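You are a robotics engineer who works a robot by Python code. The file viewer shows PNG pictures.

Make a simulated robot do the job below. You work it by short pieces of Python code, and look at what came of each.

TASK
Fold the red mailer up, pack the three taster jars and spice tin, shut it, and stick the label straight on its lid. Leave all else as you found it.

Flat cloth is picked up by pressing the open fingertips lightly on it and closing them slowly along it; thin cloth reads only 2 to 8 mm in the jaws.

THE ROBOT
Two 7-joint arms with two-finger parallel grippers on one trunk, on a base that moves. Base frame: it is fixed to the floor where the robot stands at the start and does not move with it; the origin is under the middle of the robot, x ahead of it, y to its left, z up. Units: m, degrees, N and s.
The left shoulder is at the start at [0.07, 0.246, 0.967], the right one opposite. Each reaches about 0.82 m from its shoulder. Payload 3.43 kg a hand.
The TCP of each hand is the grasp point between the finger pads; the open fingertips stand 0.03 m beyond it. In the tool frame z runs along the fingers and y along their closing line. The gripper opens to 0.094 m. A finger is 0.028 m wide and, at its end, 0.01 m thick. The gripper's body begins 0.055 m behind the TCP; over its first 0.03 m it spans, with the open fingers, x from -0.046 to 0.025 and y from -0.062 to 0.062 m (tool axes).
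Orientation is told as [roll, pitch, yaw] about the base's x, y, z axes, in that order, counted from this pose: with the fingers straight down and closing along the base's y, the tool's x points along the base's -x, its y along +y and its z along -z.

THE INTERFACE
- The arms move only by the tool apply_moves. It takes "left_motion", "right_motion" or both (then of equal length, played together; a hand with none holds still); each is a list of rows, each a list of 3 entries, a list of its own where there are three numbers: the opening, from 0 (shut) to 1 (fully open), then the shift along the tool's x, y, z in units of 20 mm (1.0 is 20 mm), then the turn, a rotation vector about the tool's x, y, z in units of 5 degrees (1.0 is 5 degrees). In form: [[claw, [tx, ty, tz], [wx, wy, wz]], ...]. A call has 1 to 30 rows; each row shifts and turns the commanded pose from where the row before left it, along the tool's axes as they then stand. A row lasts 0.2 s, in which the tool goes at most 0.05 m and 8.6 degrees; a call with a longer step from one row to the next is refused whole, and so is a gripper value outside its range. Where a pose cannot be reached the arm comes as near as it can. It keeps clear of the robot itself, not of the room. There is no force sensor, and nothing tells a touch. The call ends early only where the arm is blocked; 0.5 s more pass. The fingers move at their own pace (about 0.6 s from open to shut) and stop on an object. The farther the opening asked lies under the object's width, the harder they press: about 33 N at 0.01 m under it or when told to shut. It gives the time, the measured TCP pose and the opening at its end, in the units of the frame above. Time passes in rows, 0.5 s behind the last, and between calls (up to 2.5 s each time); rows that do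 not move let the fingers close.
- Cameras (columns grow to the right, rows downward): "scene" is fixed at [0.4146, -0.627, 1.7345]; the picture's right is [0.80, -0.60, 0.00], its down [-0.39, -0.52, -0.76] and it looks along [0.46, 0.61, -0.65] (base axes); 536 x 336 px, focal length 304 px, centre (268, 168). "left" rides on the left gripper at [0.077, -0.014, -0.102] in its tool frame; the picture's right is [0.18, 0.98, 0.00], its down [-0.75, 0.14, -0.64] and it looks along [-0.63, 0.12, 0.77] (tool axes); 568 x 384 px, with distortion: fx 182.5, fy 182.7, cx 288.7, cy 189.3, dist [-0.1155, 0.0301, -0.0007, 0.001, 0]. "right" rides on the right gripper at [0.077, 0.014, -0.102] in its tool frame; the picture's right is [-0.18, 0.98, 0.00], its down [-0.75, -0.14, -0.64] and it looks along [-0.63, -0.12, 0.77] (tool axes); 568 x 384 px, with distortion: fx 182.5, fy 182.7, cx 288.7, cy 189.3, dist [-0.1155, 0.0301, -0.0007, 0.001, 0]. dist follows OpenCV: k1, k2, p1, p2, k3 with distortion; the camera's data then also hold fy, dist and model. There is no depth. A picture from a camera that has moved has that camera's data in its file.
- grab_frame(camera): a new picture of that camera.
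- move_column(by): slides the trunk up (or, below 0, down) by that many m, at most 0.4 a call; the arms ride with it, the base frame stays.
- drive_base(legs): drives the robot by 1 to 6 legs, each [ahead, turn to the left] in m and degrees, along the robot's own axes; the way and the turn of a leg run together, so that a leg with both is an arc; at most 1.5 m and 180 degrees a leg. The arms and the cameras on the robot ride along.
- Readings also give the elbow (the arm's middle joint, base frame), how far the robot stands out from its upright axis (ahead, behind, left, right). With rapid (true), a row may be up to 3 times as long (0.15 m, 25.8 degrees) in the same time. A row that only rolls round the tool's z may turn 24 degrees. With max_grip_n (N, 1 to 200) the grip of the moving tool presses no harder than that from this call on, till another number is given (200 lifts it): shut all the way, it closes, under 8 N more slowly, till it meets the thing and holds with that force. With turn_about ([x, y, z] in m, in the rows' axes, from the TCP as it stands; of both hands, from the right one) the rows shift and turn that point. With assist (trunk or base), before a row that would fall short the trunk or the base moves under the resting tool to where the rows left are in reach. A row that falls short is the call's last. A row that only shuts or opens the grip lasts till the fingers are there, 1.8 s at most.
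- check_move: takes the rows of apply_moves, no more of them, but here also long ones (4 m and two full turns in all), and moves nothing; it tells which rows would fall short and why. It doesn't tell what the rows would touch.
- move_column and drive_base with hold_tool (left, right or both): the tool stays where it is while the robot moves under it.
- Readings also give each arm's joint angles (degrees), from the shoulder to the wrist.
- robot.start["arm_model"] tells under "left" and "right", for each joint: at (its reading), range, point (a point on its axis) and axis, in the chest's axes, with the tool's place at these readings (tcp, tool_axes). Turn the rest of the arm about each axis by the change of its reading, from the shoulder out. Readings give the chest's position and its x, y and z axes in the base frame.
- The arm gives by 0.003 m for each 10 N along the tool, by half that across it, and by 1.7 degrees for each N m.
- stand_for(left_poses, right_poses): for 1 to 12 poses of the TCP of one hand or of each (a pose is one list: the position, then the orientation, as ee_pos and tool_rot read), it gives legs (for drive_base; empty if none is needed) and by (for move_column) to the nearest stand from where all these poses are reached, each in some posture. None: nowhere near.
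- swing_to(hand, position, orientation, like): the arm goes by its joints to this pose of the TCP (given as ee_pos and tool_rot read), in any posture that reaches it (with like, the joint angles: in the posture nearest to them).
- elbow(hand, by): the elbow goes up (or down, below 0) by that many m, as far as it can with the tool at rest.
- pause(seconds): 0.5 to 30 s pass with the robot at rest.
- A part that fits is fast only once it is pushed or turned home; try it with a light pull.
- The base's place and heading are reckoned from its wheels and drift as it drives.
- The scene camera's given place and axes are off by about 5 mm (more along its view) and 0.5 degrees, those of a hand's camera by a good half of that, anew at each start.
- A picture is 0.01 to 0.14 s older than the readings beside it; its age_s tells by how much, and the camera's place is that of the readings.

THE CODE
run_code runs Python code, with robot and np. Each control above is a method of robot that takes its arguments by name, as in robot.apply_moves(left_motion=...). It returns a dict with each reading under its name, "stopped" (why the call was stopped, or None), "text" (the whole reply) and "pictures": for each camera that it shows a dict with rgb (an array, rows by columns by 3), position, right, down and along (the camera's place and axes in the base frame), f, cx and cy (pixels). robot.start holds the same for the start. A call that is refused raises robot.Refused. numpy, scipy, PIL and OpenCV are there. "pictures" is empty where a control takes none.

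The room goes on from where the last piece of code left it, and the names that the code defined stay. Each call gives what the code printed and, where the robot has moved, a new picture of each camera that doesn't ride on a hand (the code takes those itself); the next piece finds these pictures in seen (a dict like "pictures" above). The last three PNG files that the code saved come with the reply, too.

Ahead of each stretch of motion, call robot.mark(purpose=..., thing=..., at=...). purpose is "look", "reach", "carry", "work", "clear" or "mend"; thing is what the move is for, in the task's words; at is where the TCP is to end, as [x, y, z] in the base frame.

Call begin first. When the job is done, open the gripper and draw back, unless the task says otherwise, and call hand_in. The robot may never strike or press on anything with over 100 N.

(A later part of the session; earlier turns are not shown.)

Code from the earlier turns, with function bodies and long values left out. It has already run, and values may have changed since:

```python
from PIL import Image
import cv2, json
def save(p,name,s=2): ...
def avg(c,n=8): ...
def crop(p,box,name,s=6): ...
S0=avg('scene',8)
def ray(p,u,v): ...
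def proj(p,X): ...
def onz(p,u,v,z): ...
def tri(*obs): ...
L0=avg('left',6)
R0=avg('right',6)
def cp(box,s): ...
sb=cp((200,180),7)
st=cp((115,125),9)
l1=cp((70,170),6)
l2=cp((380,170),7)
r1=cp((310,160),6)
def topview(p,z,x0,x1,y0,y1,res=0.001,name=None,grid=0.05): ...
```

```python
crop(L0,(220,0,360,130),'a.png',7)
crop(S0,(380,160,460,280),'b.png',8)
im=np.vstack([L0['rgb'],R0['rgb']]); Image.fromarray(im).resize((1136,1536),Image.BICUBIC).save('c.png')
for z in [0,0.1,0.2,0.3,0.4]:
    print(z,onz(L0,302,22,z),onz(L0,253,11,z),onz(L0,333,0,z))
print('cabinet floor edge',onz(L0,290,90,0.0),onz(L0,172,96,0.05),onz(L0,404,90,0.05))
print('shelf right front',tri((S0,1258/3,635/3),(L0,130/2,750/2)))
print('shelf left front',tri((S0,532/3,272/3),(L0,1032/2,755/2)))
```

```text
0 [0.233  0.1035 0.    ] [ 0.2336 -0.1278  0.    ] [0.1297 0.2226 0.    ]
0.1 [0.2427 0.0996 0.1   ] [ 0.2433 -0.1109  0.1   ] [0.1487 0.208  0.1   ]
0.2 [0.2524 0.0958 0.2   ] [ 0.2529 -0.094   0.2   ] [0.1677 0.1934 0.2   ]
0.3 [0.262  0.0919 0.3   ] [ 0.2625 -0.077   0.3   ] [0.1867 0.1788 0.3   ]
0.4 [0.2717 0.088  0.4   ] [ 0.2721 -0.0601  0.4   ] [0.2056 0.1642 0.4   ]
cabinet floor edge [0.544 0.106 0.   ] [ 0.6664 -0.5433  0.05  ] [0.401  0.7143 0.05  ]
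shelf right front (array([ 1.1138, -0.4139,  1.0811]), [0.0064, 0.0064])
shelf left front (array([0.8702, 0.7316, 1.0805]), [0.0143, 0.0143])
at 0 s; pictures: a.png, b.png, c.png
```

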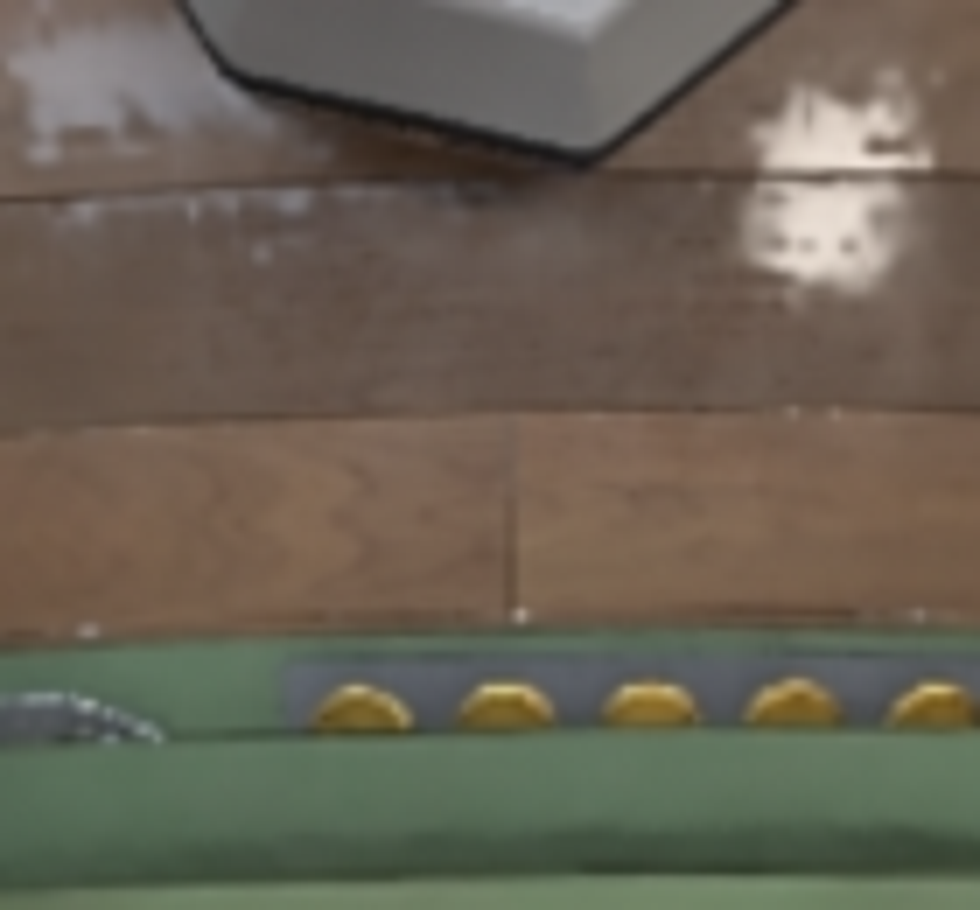

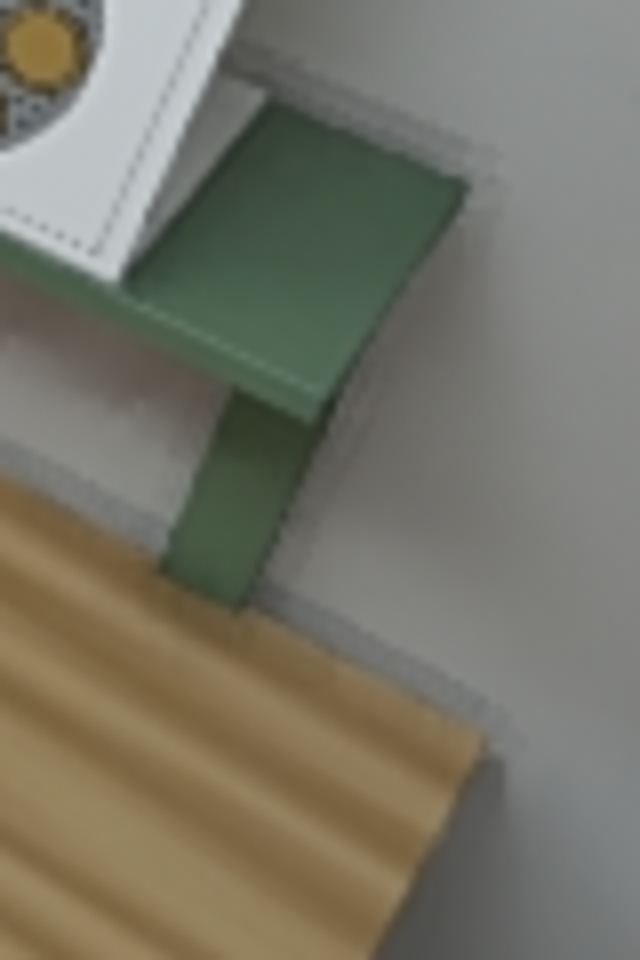

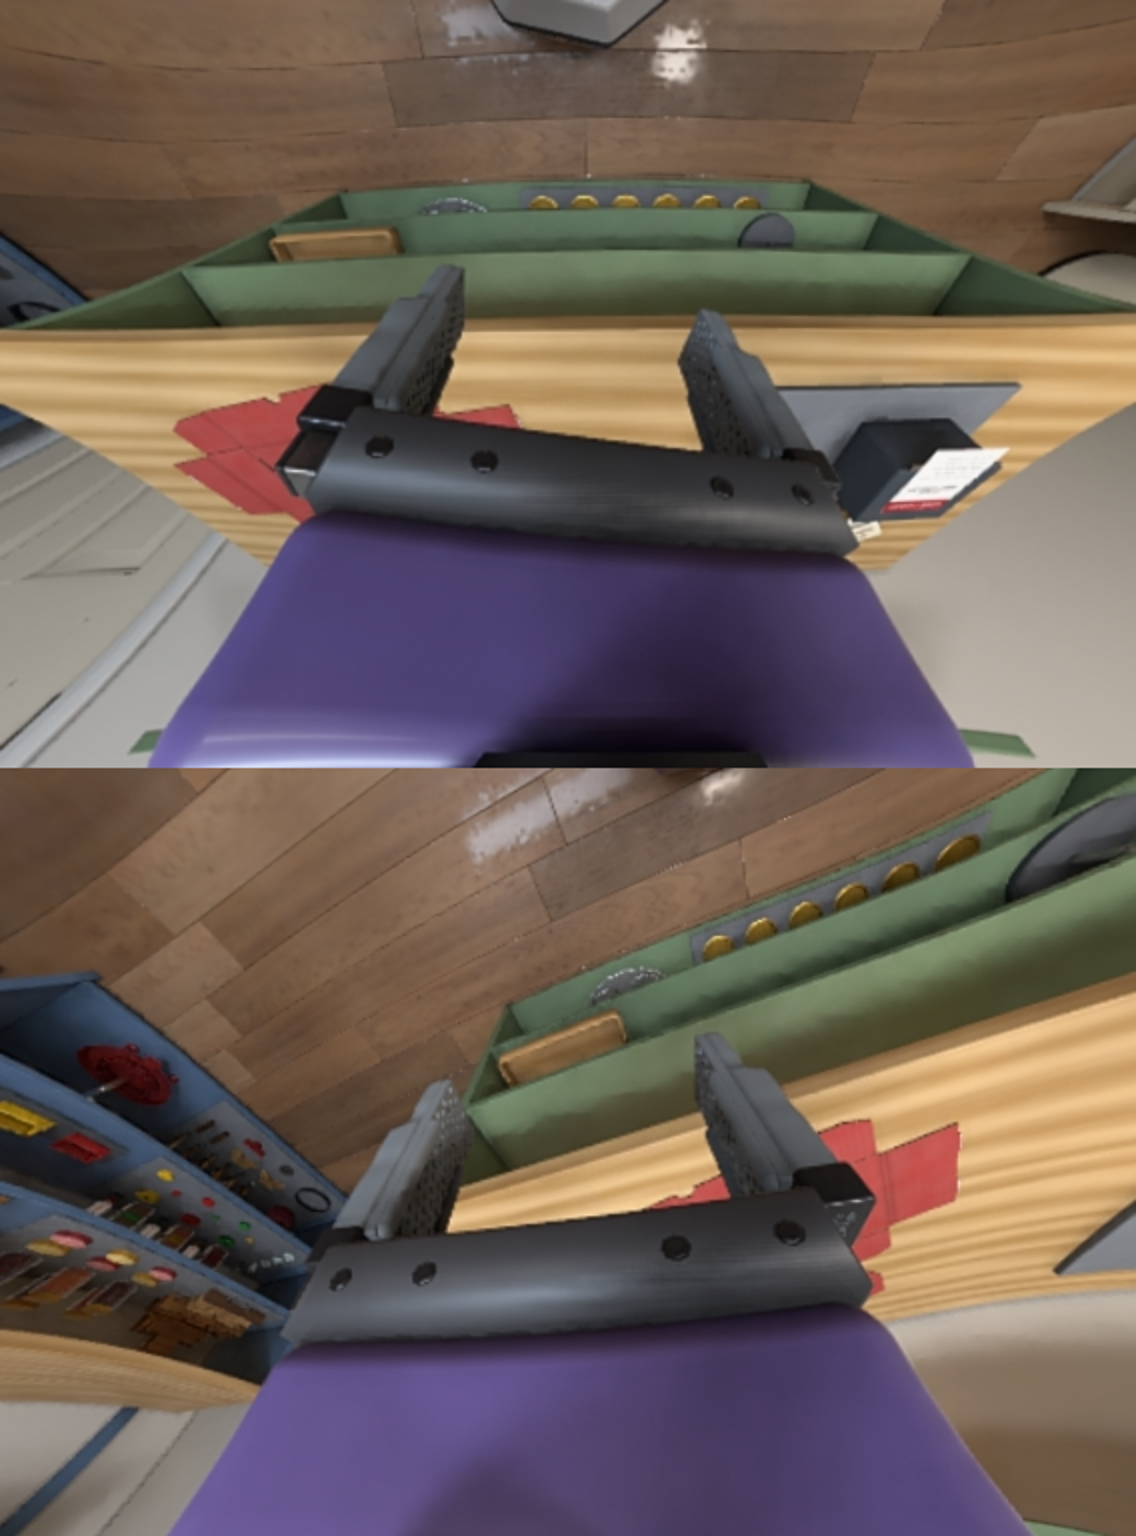

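```python
from scipy.spatial.transform import Rotation as Rot
R00=np.diag([-1.,1.,-1.])
def rpy2R(r): return Rot.from_euler('xyz',r,degrees=True).as_matrix()@R00
def R2rpy(R): return Rot.from_matrix(R@R00.T).as_euler('xyz',degrees=True)
def toolcam(p,pos,rot):
    R=rpy2R(rot); q=dict(p)
    q['position']=R.T@(p['position']-np.array(pos))
    for k in('right','down','along'): q[k]=R.T@p[k]
    return q
s=robot.start
Lt=toolcam(L0,s['left_ee_pos'],s['left_tool_rot']); Rt=toolcam(R0,s['right_ee_pos'],s['right_tool_rot'])
for q in(Lt,Rt): print([q[k] for k in('position','right','down','along')])
def planeview(p,O,U,V,ur,vr,res,grid=0.01):
    us=np.arange(ur[0],ur[1],res); vs=np.arange(vr[0],vr[1],res)
    A,B=np.meshgrid(us,vs)
    pts=np.array(O)+A.ravel()[:,None]*np.array(U)+B.ravel()[:,None]*np.array(V)
    uv=proj(p,pts).reshape(*A.shape,2).astype(np.float32)
    im=cv2.remap(p['rgb'],uv[...,0],uv[...,1],cv2.INTER_CUBIC).copy()
    if grid:
        for u in np.arange(np.ceil(ur[0]/grid)*grid,ur[1],grid):
            c=int(round((u-ur[0])/res)); cv2.putText(im,'%d'%round(u*1000),(c-10,12),0,0.4,(0,255,255),1)
            for v in np.arange(np.ceil(vr[0]/grid)*grid,vr[1],grid):
                r=int(round((v-vr[0])/res)); cv2.drawMarker(im,(c,r),(0,255,255),cv2.MARKER_CROSS,5,1)
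        for v in np.arange(np.ceil(vr[0]/grid)*grid,vr[1],grid):
            r=int(round((v-vr[0])/res)); cv2.putText(im,'%d'%round(v*1000),(2,r+4),0,0.4,(0,255,255),1)
    return im
ims=[planeview(q,[0,y,0],[1,0,0],[0,0,1],(-0.035,0.035),(-0.06,0.045),0.0002) for q in (Lt,Rt) for y in(-0.047,0.047)]
Image.fromarray(np.clip(np.hstack(ims).astype(float)*1.5,0,255).astype(np.uint8)).save('a.png')
L0b=dict(L0);L0b['rgb']=np.clip(L0['rgb']*1.6,0,255).astype(np.uint8)
crop(L0b,(130,120,440,250),'b.png',5)
crop(S0,(70,185,165,270),'c.png',10)
```

```text
[array([ 0.0771, -0.0148, -0.1017]), array([ 0.1846,  0.9828, -0.002 ]), array([-0.7535,  0.1402, -0.6423]), array([-0.631 ,  0.12  ,  0.7664])]
[array([ 0.0772,  0.0134, -0.1012]), array([-0.1843,  0.9829,  0.    ]), array([-0.7532, -0.1414, -0.6424]), array([-0.6314, -0.1184,  0.7664])]
at 0 s; pictures: a.png, b.png, c.png
```

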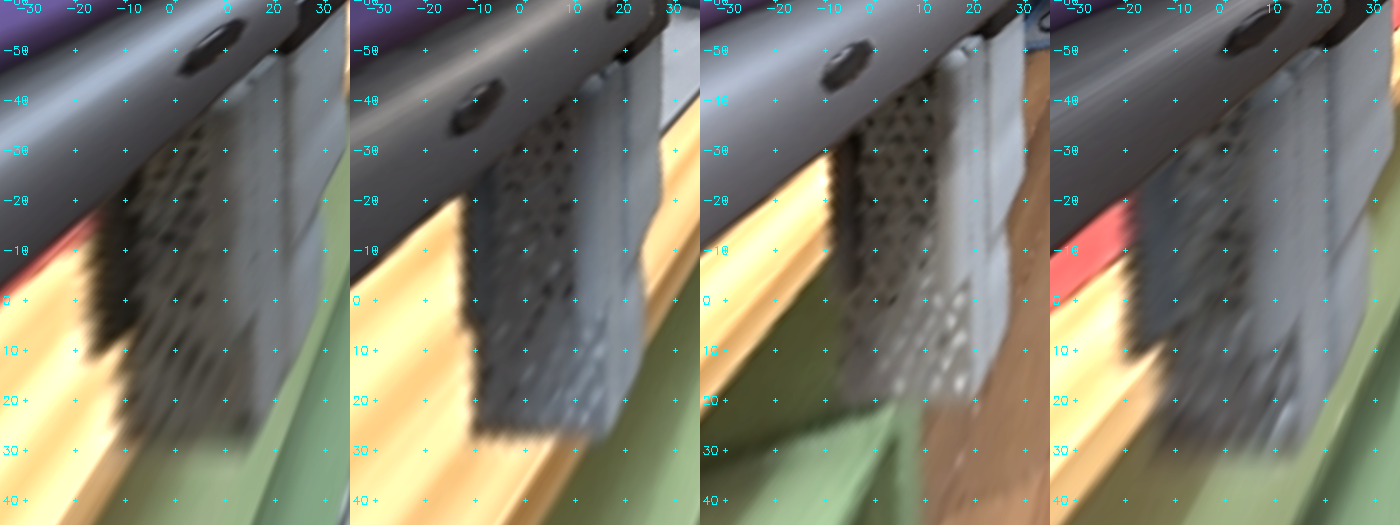

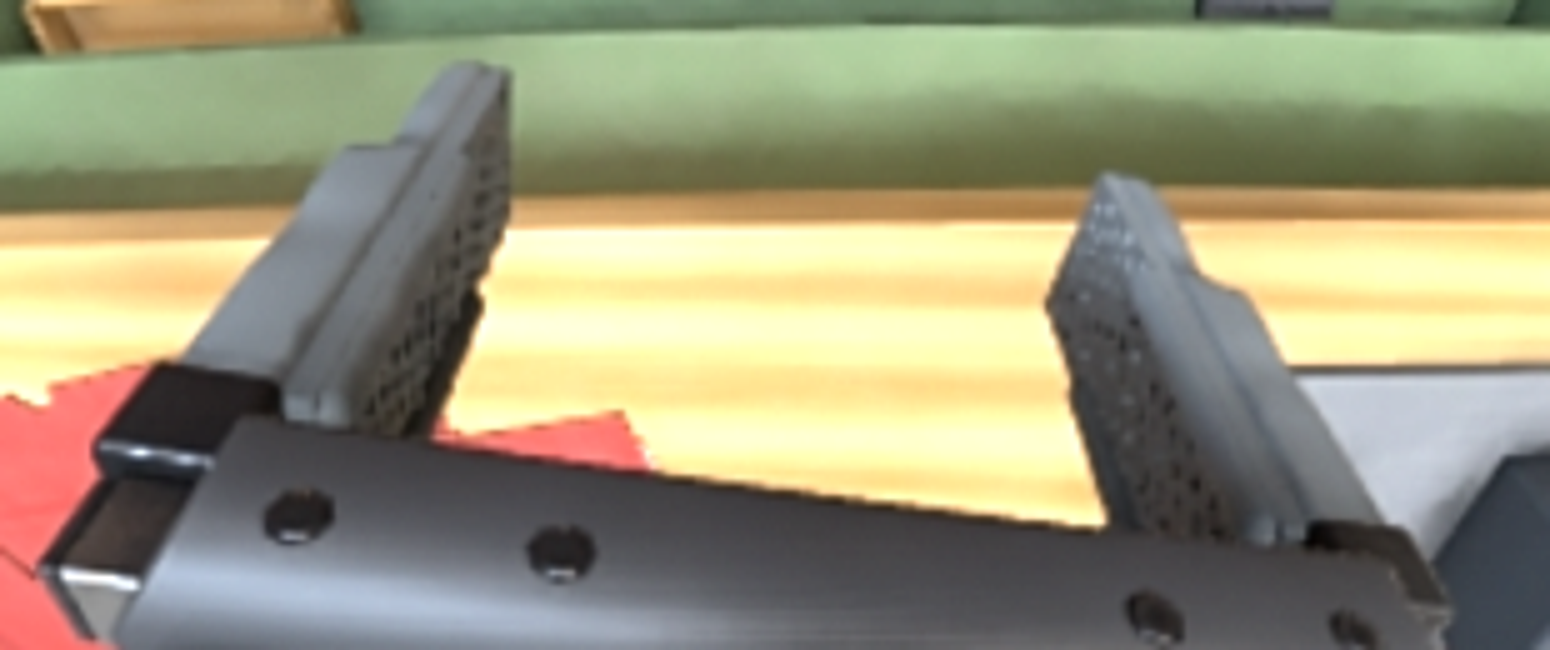

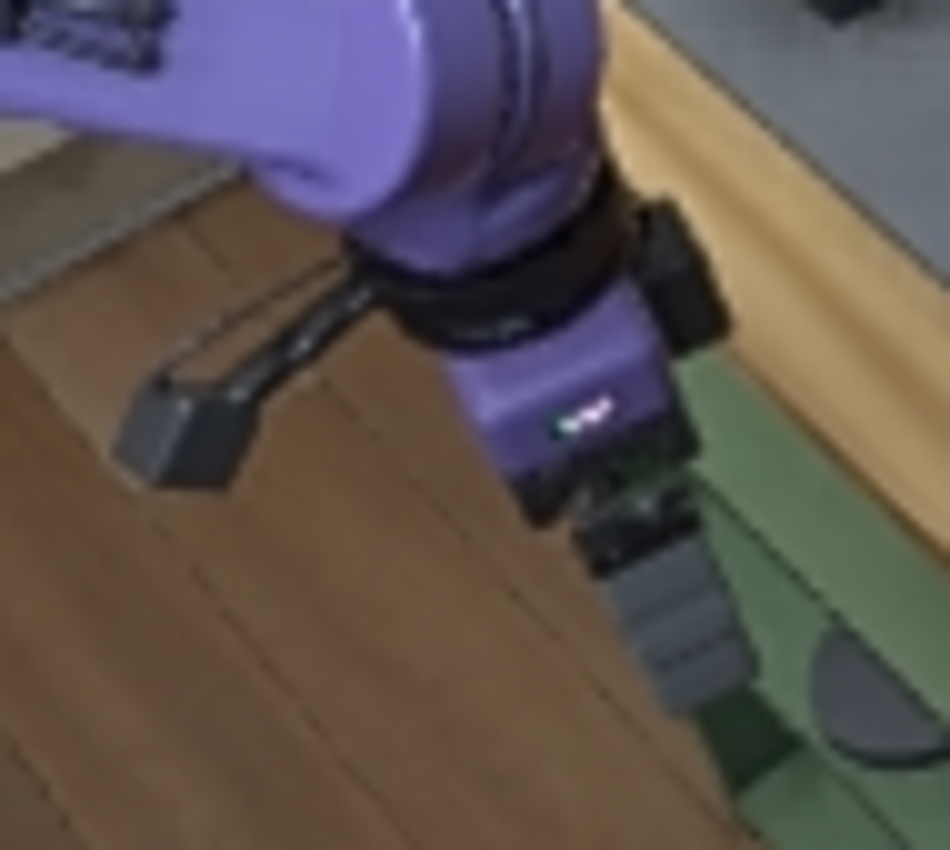

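```python
crop(L0,(205,120,255,170),'a1.png',12); crop(L0,(325,140,375,190),'a2.png',12)
crop(R0,(195,145,245,195),'a3.png',12); crop(R0,(335,120,385,170),'a4.png',12)
ims=[np.clip(np.array(Image.open('a%d.png'%i)).astype(float)*1.4,0,255).astype(np.uint8) for i in(1,2,3,4)]
for im,q,y,b in zip(ims,(Lt,Lt,Rt,Rt),(-.047,.047,-.047,.047),((205,120),(325,140),(195,145),(335,120))):
    for pt in ([.014,y,.03],[-.014,y,.03],[.014,y+np.sign(y)*.01,.03]):
        u,v=proj(q,pt)[0]; cv2.drawMarker(im,(int((u+.5-b[0])*12),int((v+.5-b[1])*12)),(255,0,0),cv2.MARKER_CROSS,14,1)
Image.fromarray(np.vstack([np.hstack(ims[:2]),np.hstack(ims[2:])])).save('a.png')
for u,v in [(20,168),(100,166.5),(280,164),(420,163),(540,162)]: print(onz(L0,u,v,0.82))
crop(L0,(0,140,568,190),'b.png',3)
```

```text
[ 0.6273 -0.455   0.82  ]
[ 0.5921 -0.2917  0.82  ]
[0.5225 0.0781 0.82  ]
[0.4669 0.3454 0.82  ]
[0.4155 0.594  0.82  ]
at 0 s; pictures: a4.png, a.png, b.png
```

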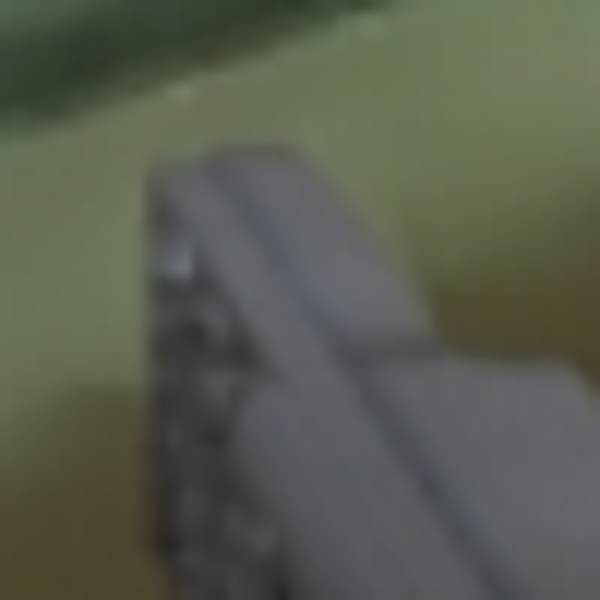

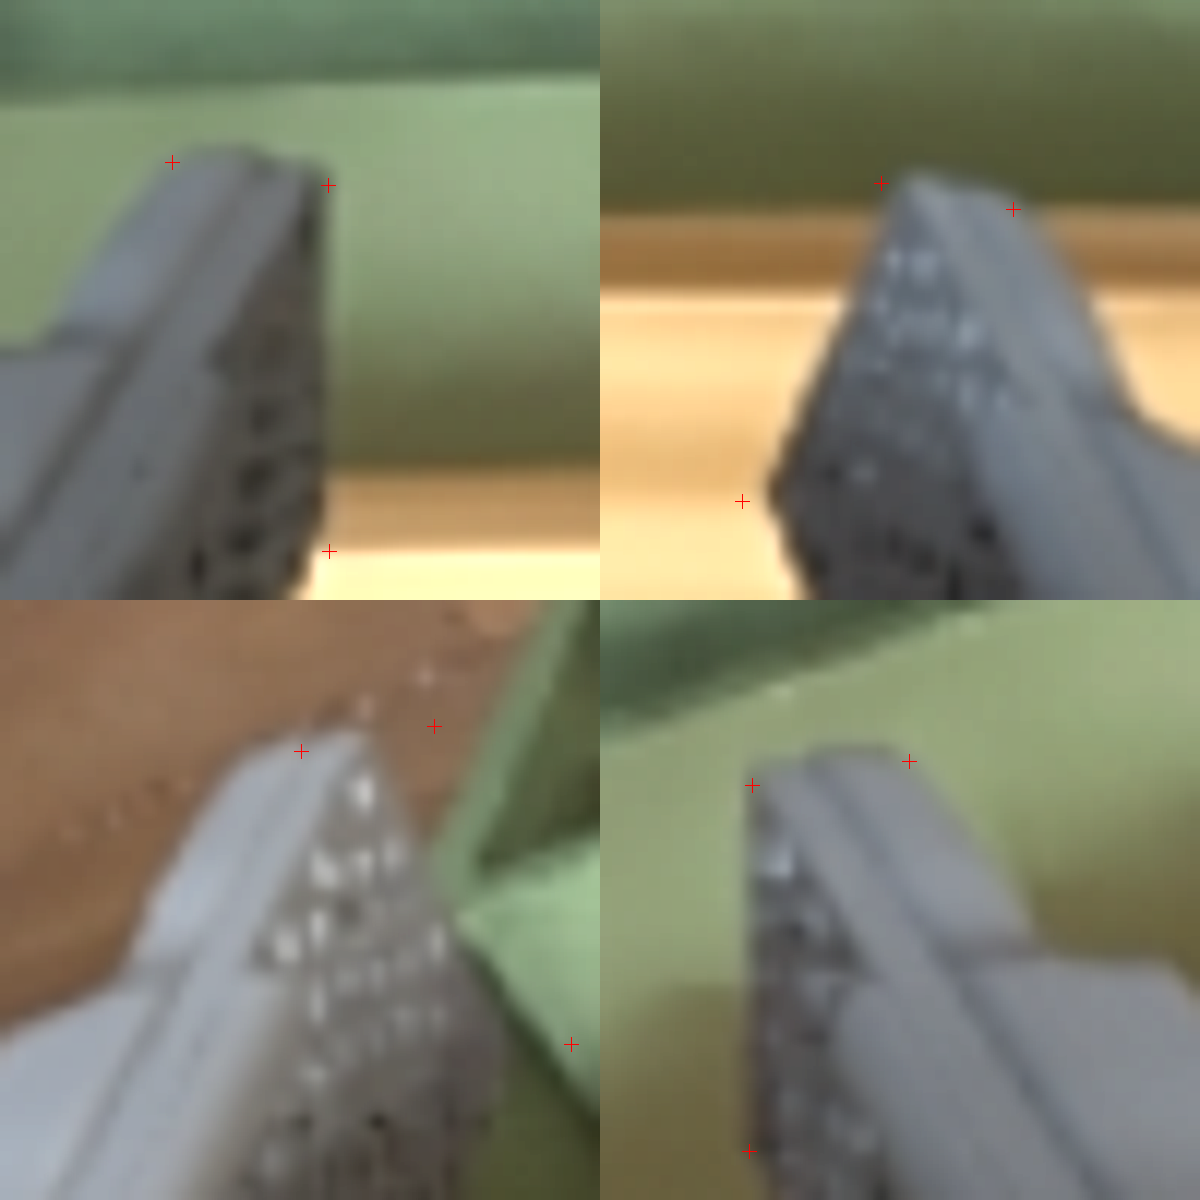

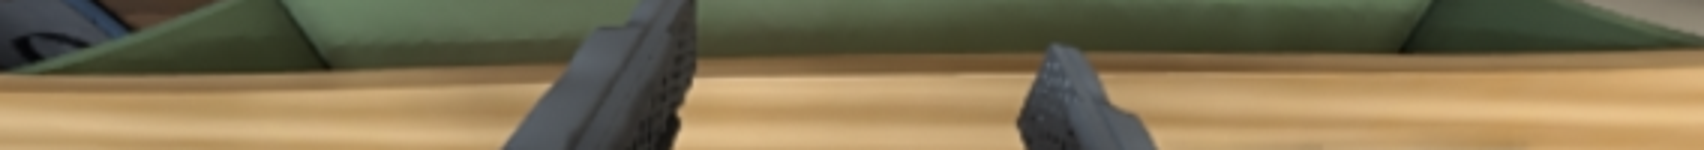

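```python
from scipy.optimize import least_squares
AM=robot.start['arm_model']
def fk(h,q):
    m=AM[h]; R=np.eye(3); t=np.zeros(3); pts=[]
    for i in range(7):
        a=np.array(m['axis'][i]);a=a/np.linalg.norm(a); p=np.array(m['point'][i])
        pts.append(R@p+t)
        Ri=Rot.from_rotvec(a*np.radians(q[i]-m['at'][i])).as_matrix()
        t=R@(p-Ri@p)+t; R=R@Ri
    return R@np.array(m['tcp'])+t, R@np.array(m['tool_axes']).T, np.array(pts)
def ik(h,p,R,q0,w=2e-5):
    rg=np.array(AM[h]['range'],float); q0=np.clip(q0,rg[:,0]+.01,rg[:,1]-.01)
    def f(q):
        pp,RR,_=fk(h,q); return np.r_[pp-p,0.2*Rot.from_matrix(RR@R.T).as_rotvec(),w*(q-q0)]
    r=least_squares(f,q0,bounds=(rg[:,0],rg[:,1]),x_scale=30); return r.x,np.linalg.norm(r.fun[:6])
def Rz(a): return Rot.from_euler('z',a,degrees=True).as_matrix()
def Ry(a): return Rot.from_euler('y',a,degrees=True).as_matrix()
def Rx(a): return Rot.from_euler('x',a,degrees=True).as_matrix()
TH=11.4; TO=np.array([0.520,0.090,0.0])
def T2B(s,t,z=0.82): return TO+Rz(TH)@np.array([s,t,z])
def B2T(p): return Rz(-TH)@(np.array(p)-TO)
items=dict(orange=onz(S0,*st(518,603),0.865),brown=onz(S0,*st(549,290),0.865),green=onz(S0,*st(856,250),0.865),tin=onz(S0,*st(645,200),0.845),label=np.array([0.535,0.495,0.89]),base=onz(S0,*sb(620,590),0.82))
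for k,v in items.items(): print(k,v,B2T(v))
def test(h,s0,t0,zc,s,t,z,R):
    q,e=ik(h,np.array([s-s0,t-t0,z-zc]),R@R00,np.array(AM[h]['at'])); return round(e,3),q.round(0)
for zc in (0.967,1.07):
  for t0 in(-0.13,-0.05):
    print('zc',zc,'t0',t0)
    for n,(s,t) in dict(tin=(0.39,0.47),green=(0.44,0.33),brown=(0.31,0.42)).items():
        az=np.degrees(np.arctan2(t-t0-.246,s+.24))
        print(n,[(tl,test('left',-0.31,t0,zc,s,t,0.86,Rz(az)@Ry(-tl))[0]) for tl in(0,20,30,40)])
    print('drag',test('right',-0.31,t0,zc,0.24,-0.34,0.85,Rz(13)))
    print('dust',[(tl,test('left',-0.31,t0,zc,0.38,-0.03,0.85,Ry(-tl))) for tl in(0,20)])
    print('front',test('left',-0.31,t0,zc,0.02,-0.11,0.85,Rz(-90)),test('left',-0.31,t0,zc,0.02,-0.11,0.85,Rz(90)))
```

```text
orange [0.6304 0.3115 0.865 ] [0.152  0.1953 0.865 ]
brown [0.7359 0.5178 0.865 ] [0.2962 0.3767 0.865 ]
green [0.8787 0.4535 0.865 ] [0.4234 0.2854 0.865 ]
tin [0.8185 0.5878 0.845 ] [0.391  0.4289 0.845 ]
label [0.535 0.495 0.89 ] [0.0948 0.394  0.89  ]
base [ 0.8155 -0.2043  0.82  ] [ 0.2315 -0.3469  0.82  ]
zc 0.967 t0 -0.13
tin [(0, np.float64(0.073)), (20, np.float64(0.026)), (30, np.float64(0.003)), (40, np.float64(0.0))]
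green [(0, np.float64(0.066)), (20, np.float64(0.018)), (30, np.float64(0.0)), (40, np.float64(0.0))]
brown [(0, np.float64(0.005)), (20, np.float64(0.0)), (30, np.float64(0.0)), (40, np.float64(0.0))]
drag (np.float64(0.0), array([145., -23., -16.,  89.,  52., -74.,  -8.]))
dust [(0, (np.float64(0.011), array([ 102.,  -10.,   28.,   11.,   10., -109.,   51.]))), (20, (np.float64(0.0), array([126.,  -4.,  22.,  57.,  -9., -61.,  43.])))]
front (np.float64(0.0), array([145.,  17.,  58., 123., -26., -70.,   7.])) (np.float64(0.0), array([170.,  -4.,  42., 123.,  10., -55., 150.]))
zc 0.967 t0 -0.05
tin [(0, np.float64(0.047)), (20, np.float64(0.0)), (30, np.float64(0.0)), (40, np.float64(0.0))]
green [(0, np.float64(0.052)), (20, np.float64(0.004)), (30, np.float64(0.0)), (40, np.float64(0.0))]
brown [(0, np.float64(0.0)), (20, np.float64(0.0)), (30, np.float64(0.0)), (40, np.float64(0.0))]
drag (np.float64(0.0), array([143., -15., -22.,  89.,  48., -73., -16.]))
dust [(0, (np.float64(0.027), array([ 102.,  -17.,   28.,   11.,    9., -104.,   55.]))), (20, (np.float64(0.0), array([119., -15.,  22.,  43.,  -4., -69.,  50.])))]
front (np.float64(0.0), array([143.,   2.,  63., 110., -21., -70.,   9.])) (np.float64(0.0), array([170., -17.,  47., 110.,  22., -59., 151.]))
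zc 1.07 t0 -0.13
tin [(0, np.float64(0.07)), (20, np.float64(0.024)), (30, np.float64(0.002)), (40, np.float64(0.0))]
green [(0, np.float64(0.063)), (20, np.float64(0.017)), (30, np.float64(0.0)), (40, np.float64(0.0))]
brown [(0, np.float64(0.001)), (20, np.float64(0.0)), (30, np.float64(0.0)), (40, np.float64(0.0))]
drag (np.float64(0.0), array([133., -23., -15.,  91.,  51., -59., -16.]))
dust [(0, (np.float64(0.008), array([ 93., -11.,  25.,  11.,   5., -97.,  45.]))), (20, (np.float64(0.0), array([116.,  -6.,  18.,  58., -14., -49.,  42.])))]
front (np.float64(0.0), array([135.,   9.,  50., 124., -45., -54.,  10.])) (np.float64(0.0), array([165., -23.,  37., 124.,  25., -35., 127.]))
zc 1.07 t0 -0.05
tin [(0, np.float64(0.044)), (20, np.float64(0.0)), (30, np.float64(0.0)), (40, np.float64(0.0))]
green [(0, np.float64(0.048)), (20, np.float64(0.002)), (30, np.float64(0.0)), (40, np.float64(0.0))]
brown [(0, np.float64(0.0)), (20, np.float64(0.0)), (30, np.float64(0.0)), (40, np.float64(0.0))]
drag (np.float64(0.0), array([132., -15., -21.,  90.,  49., -58., -24.]))
dust [(0, (np.float64(0.025), array([ 93., -18.,  23.,  11.,   5., -93.,  50.]))), (20, (np.float64(0.0), array([110., -16.,  18.,  44., -10., -57.,  48.])))]
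front (np.float64(0.0), array([133.,  -5.,  55., 111., -36., -55.,  10.])) (np.float64(0.0), array([155., -23.,  45., 111.,   6., -41., 154.]))
at 0 s; pictures: none, as the robot has not moved
```

```python
tg=T2B(-0.31,-0.13,0); d=np.hypot(*tg[:2]); a=np.degrees(np.arctan2(tg[1],tg[0])); print(tg,d,a)
robot.mark(purpose='reach',thing='red mailer',at=[0.735,-0.326,1.094])
r=robot.drive_base(legs=[[0,float(a)],[float(d),0],[0,float(TH-a)]]); print(r['text'])
r=robot.move_column(by=0.10); print(r['text'])
L1=avg('left',4); R1=avg('right',4); S1=avg('scene',4); st1=r
save(L1,'a.png'); save(R1,'b.png')
```

```text
[ 0.2418 -0.0987  0.    ] 0.26118235132166034 -22.20561145646583
time: 5.1
left_ee_pos: [0.6345, 0.0531, 1.0093]
left_tool_rot: [0.0, 0.0, 10.9]
left_finger_gap: 0.0942
left_joint angles: [169.6, 7.3, 34.8, 98.8, 15.1, -91.9, 63.7]
left_elbow: [0.3318, 0.1914, 1.2472]
right_ee_pos: [0.7308, -0.3297, 0.995]
right_tool_rot: [0.0, 0.0, 10.9]
right_finger_gap: 0.0939
right_joint angles: [169.7, -19.0, -26.5, 103.3, 49.3, -91.5, -2.8]
right_elbow: [0.4105, -0.2325, 1.2347]
trunk travel left (down, up): [-0.547, 0.293]
robot x, y, heading: [0.2368, -0.0978, 11.3]
stands out: [0.485, 0.272, 0.332, 0.383]
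chest position: [0.2374, -0.0969, 0.9676]
chest axes: [[0.9818, 0.1898, -0.0001], [-0.1898, 0.9818, 0.0], [0.0001, 0.0, 1.0]]
time: 7.0
left_ee_pos: [0.6346, 0.0531, 1.1084]
left_tool_rot: [0.0, 0.0, 10.9]
left_finger_gap: 0.0942
left_joint angles: [169.5, 7.3, 34.7, 98.8, 15.0, -91.8, 63.7]
left_elbow: [0.3298, 0.1908, 1.3477]
right_ee_pos: [0.7297, -0.3283, 1.0939]
right_tool_rot: [0.0, 0.0, 10.9]
right_finger_gap: 0.0939
right_joint angles: [169.6, -19.0, -26.5, 103.3, 49.3, -91.4, -2.8]
right_elbow: [0.4102, -0.232, 1.3358]
trunk travel left (down, up): [-0.647, 0.193]
robot x, y, heading: [0.2368, -0.0978, 11.3]
stands out: [0.486, 0.272, 0.332, 0.383]
chest position: [0.2382, -0.0968, 1.0661]
chest axes: [[0.9818, 0.1897, -0.0004], [-0.1897, 0.9818, 0.0001], [0.0004, 0.0, 1.0]]
at 7 s; pictures: scene, a.png, b.png
```

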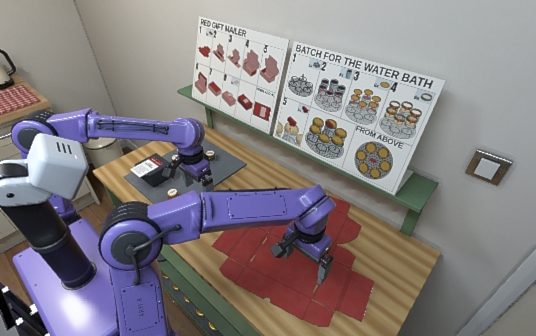

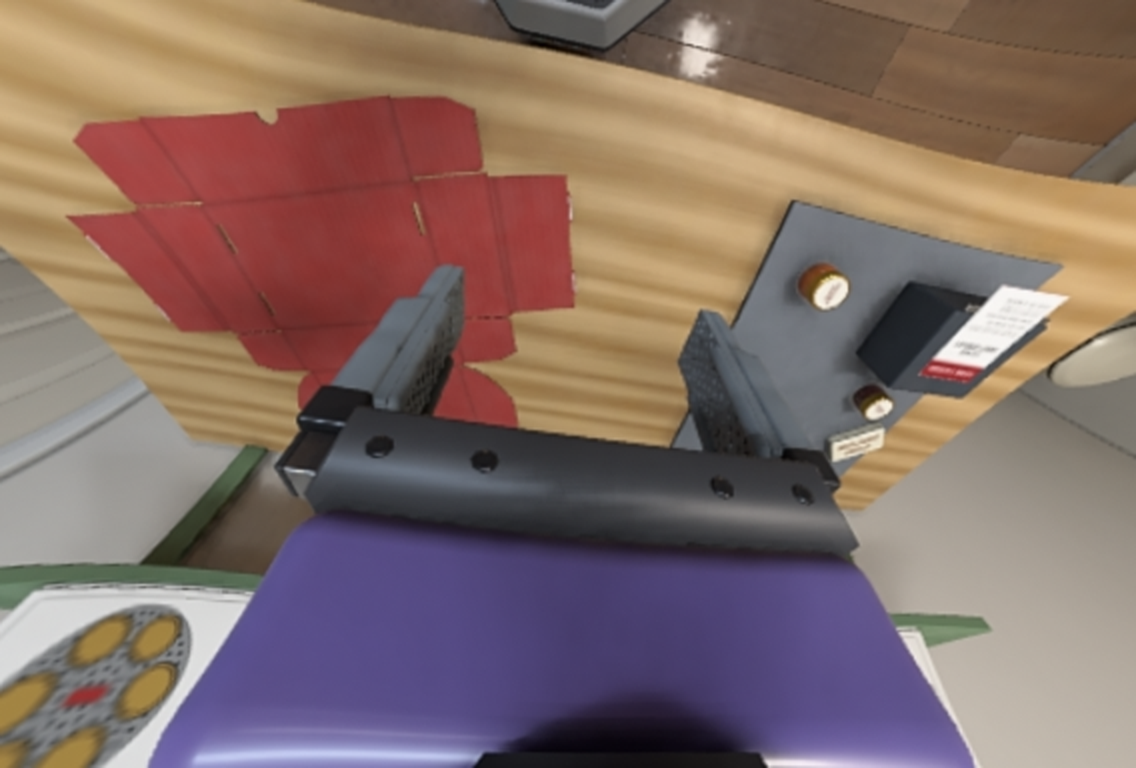

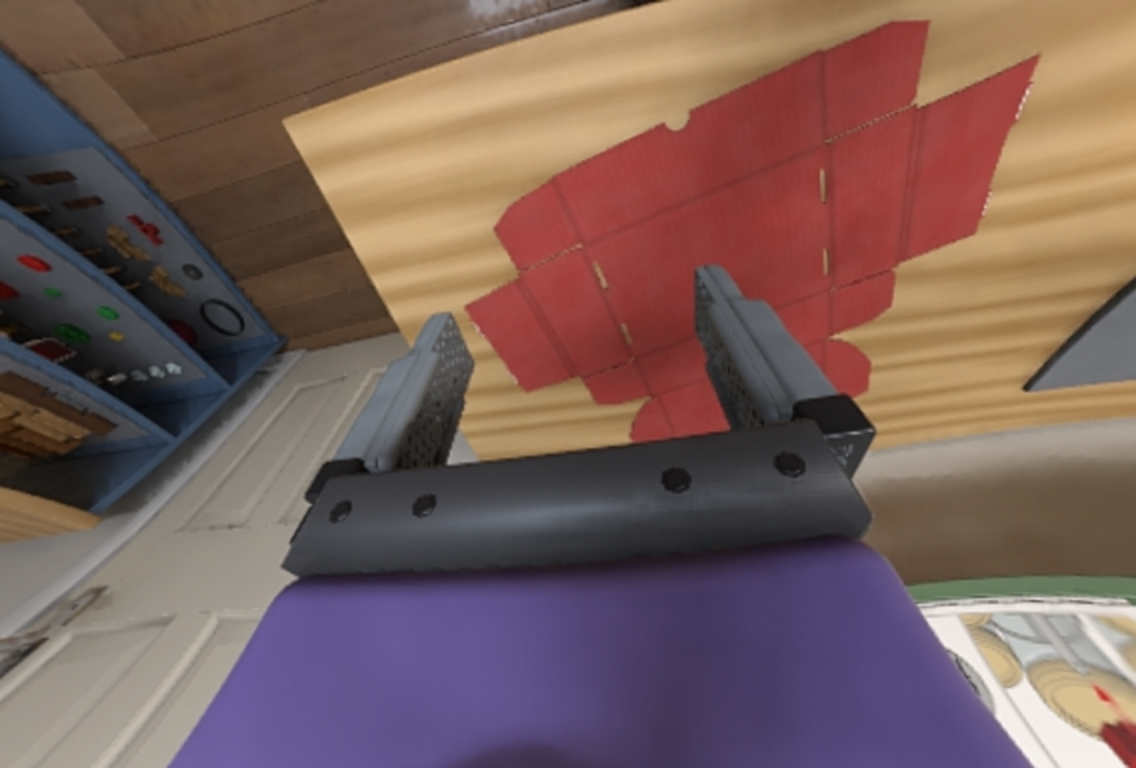

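```python
crop(L1,(20,35,300,225),'a.png',5)
crop(R1,(220,0,530,230),'b.png',5)
crop(L1,(330,85,545,265),'c.png',6)
```

```text
at 7 s; pictures: a.png, b.png, c.png
```

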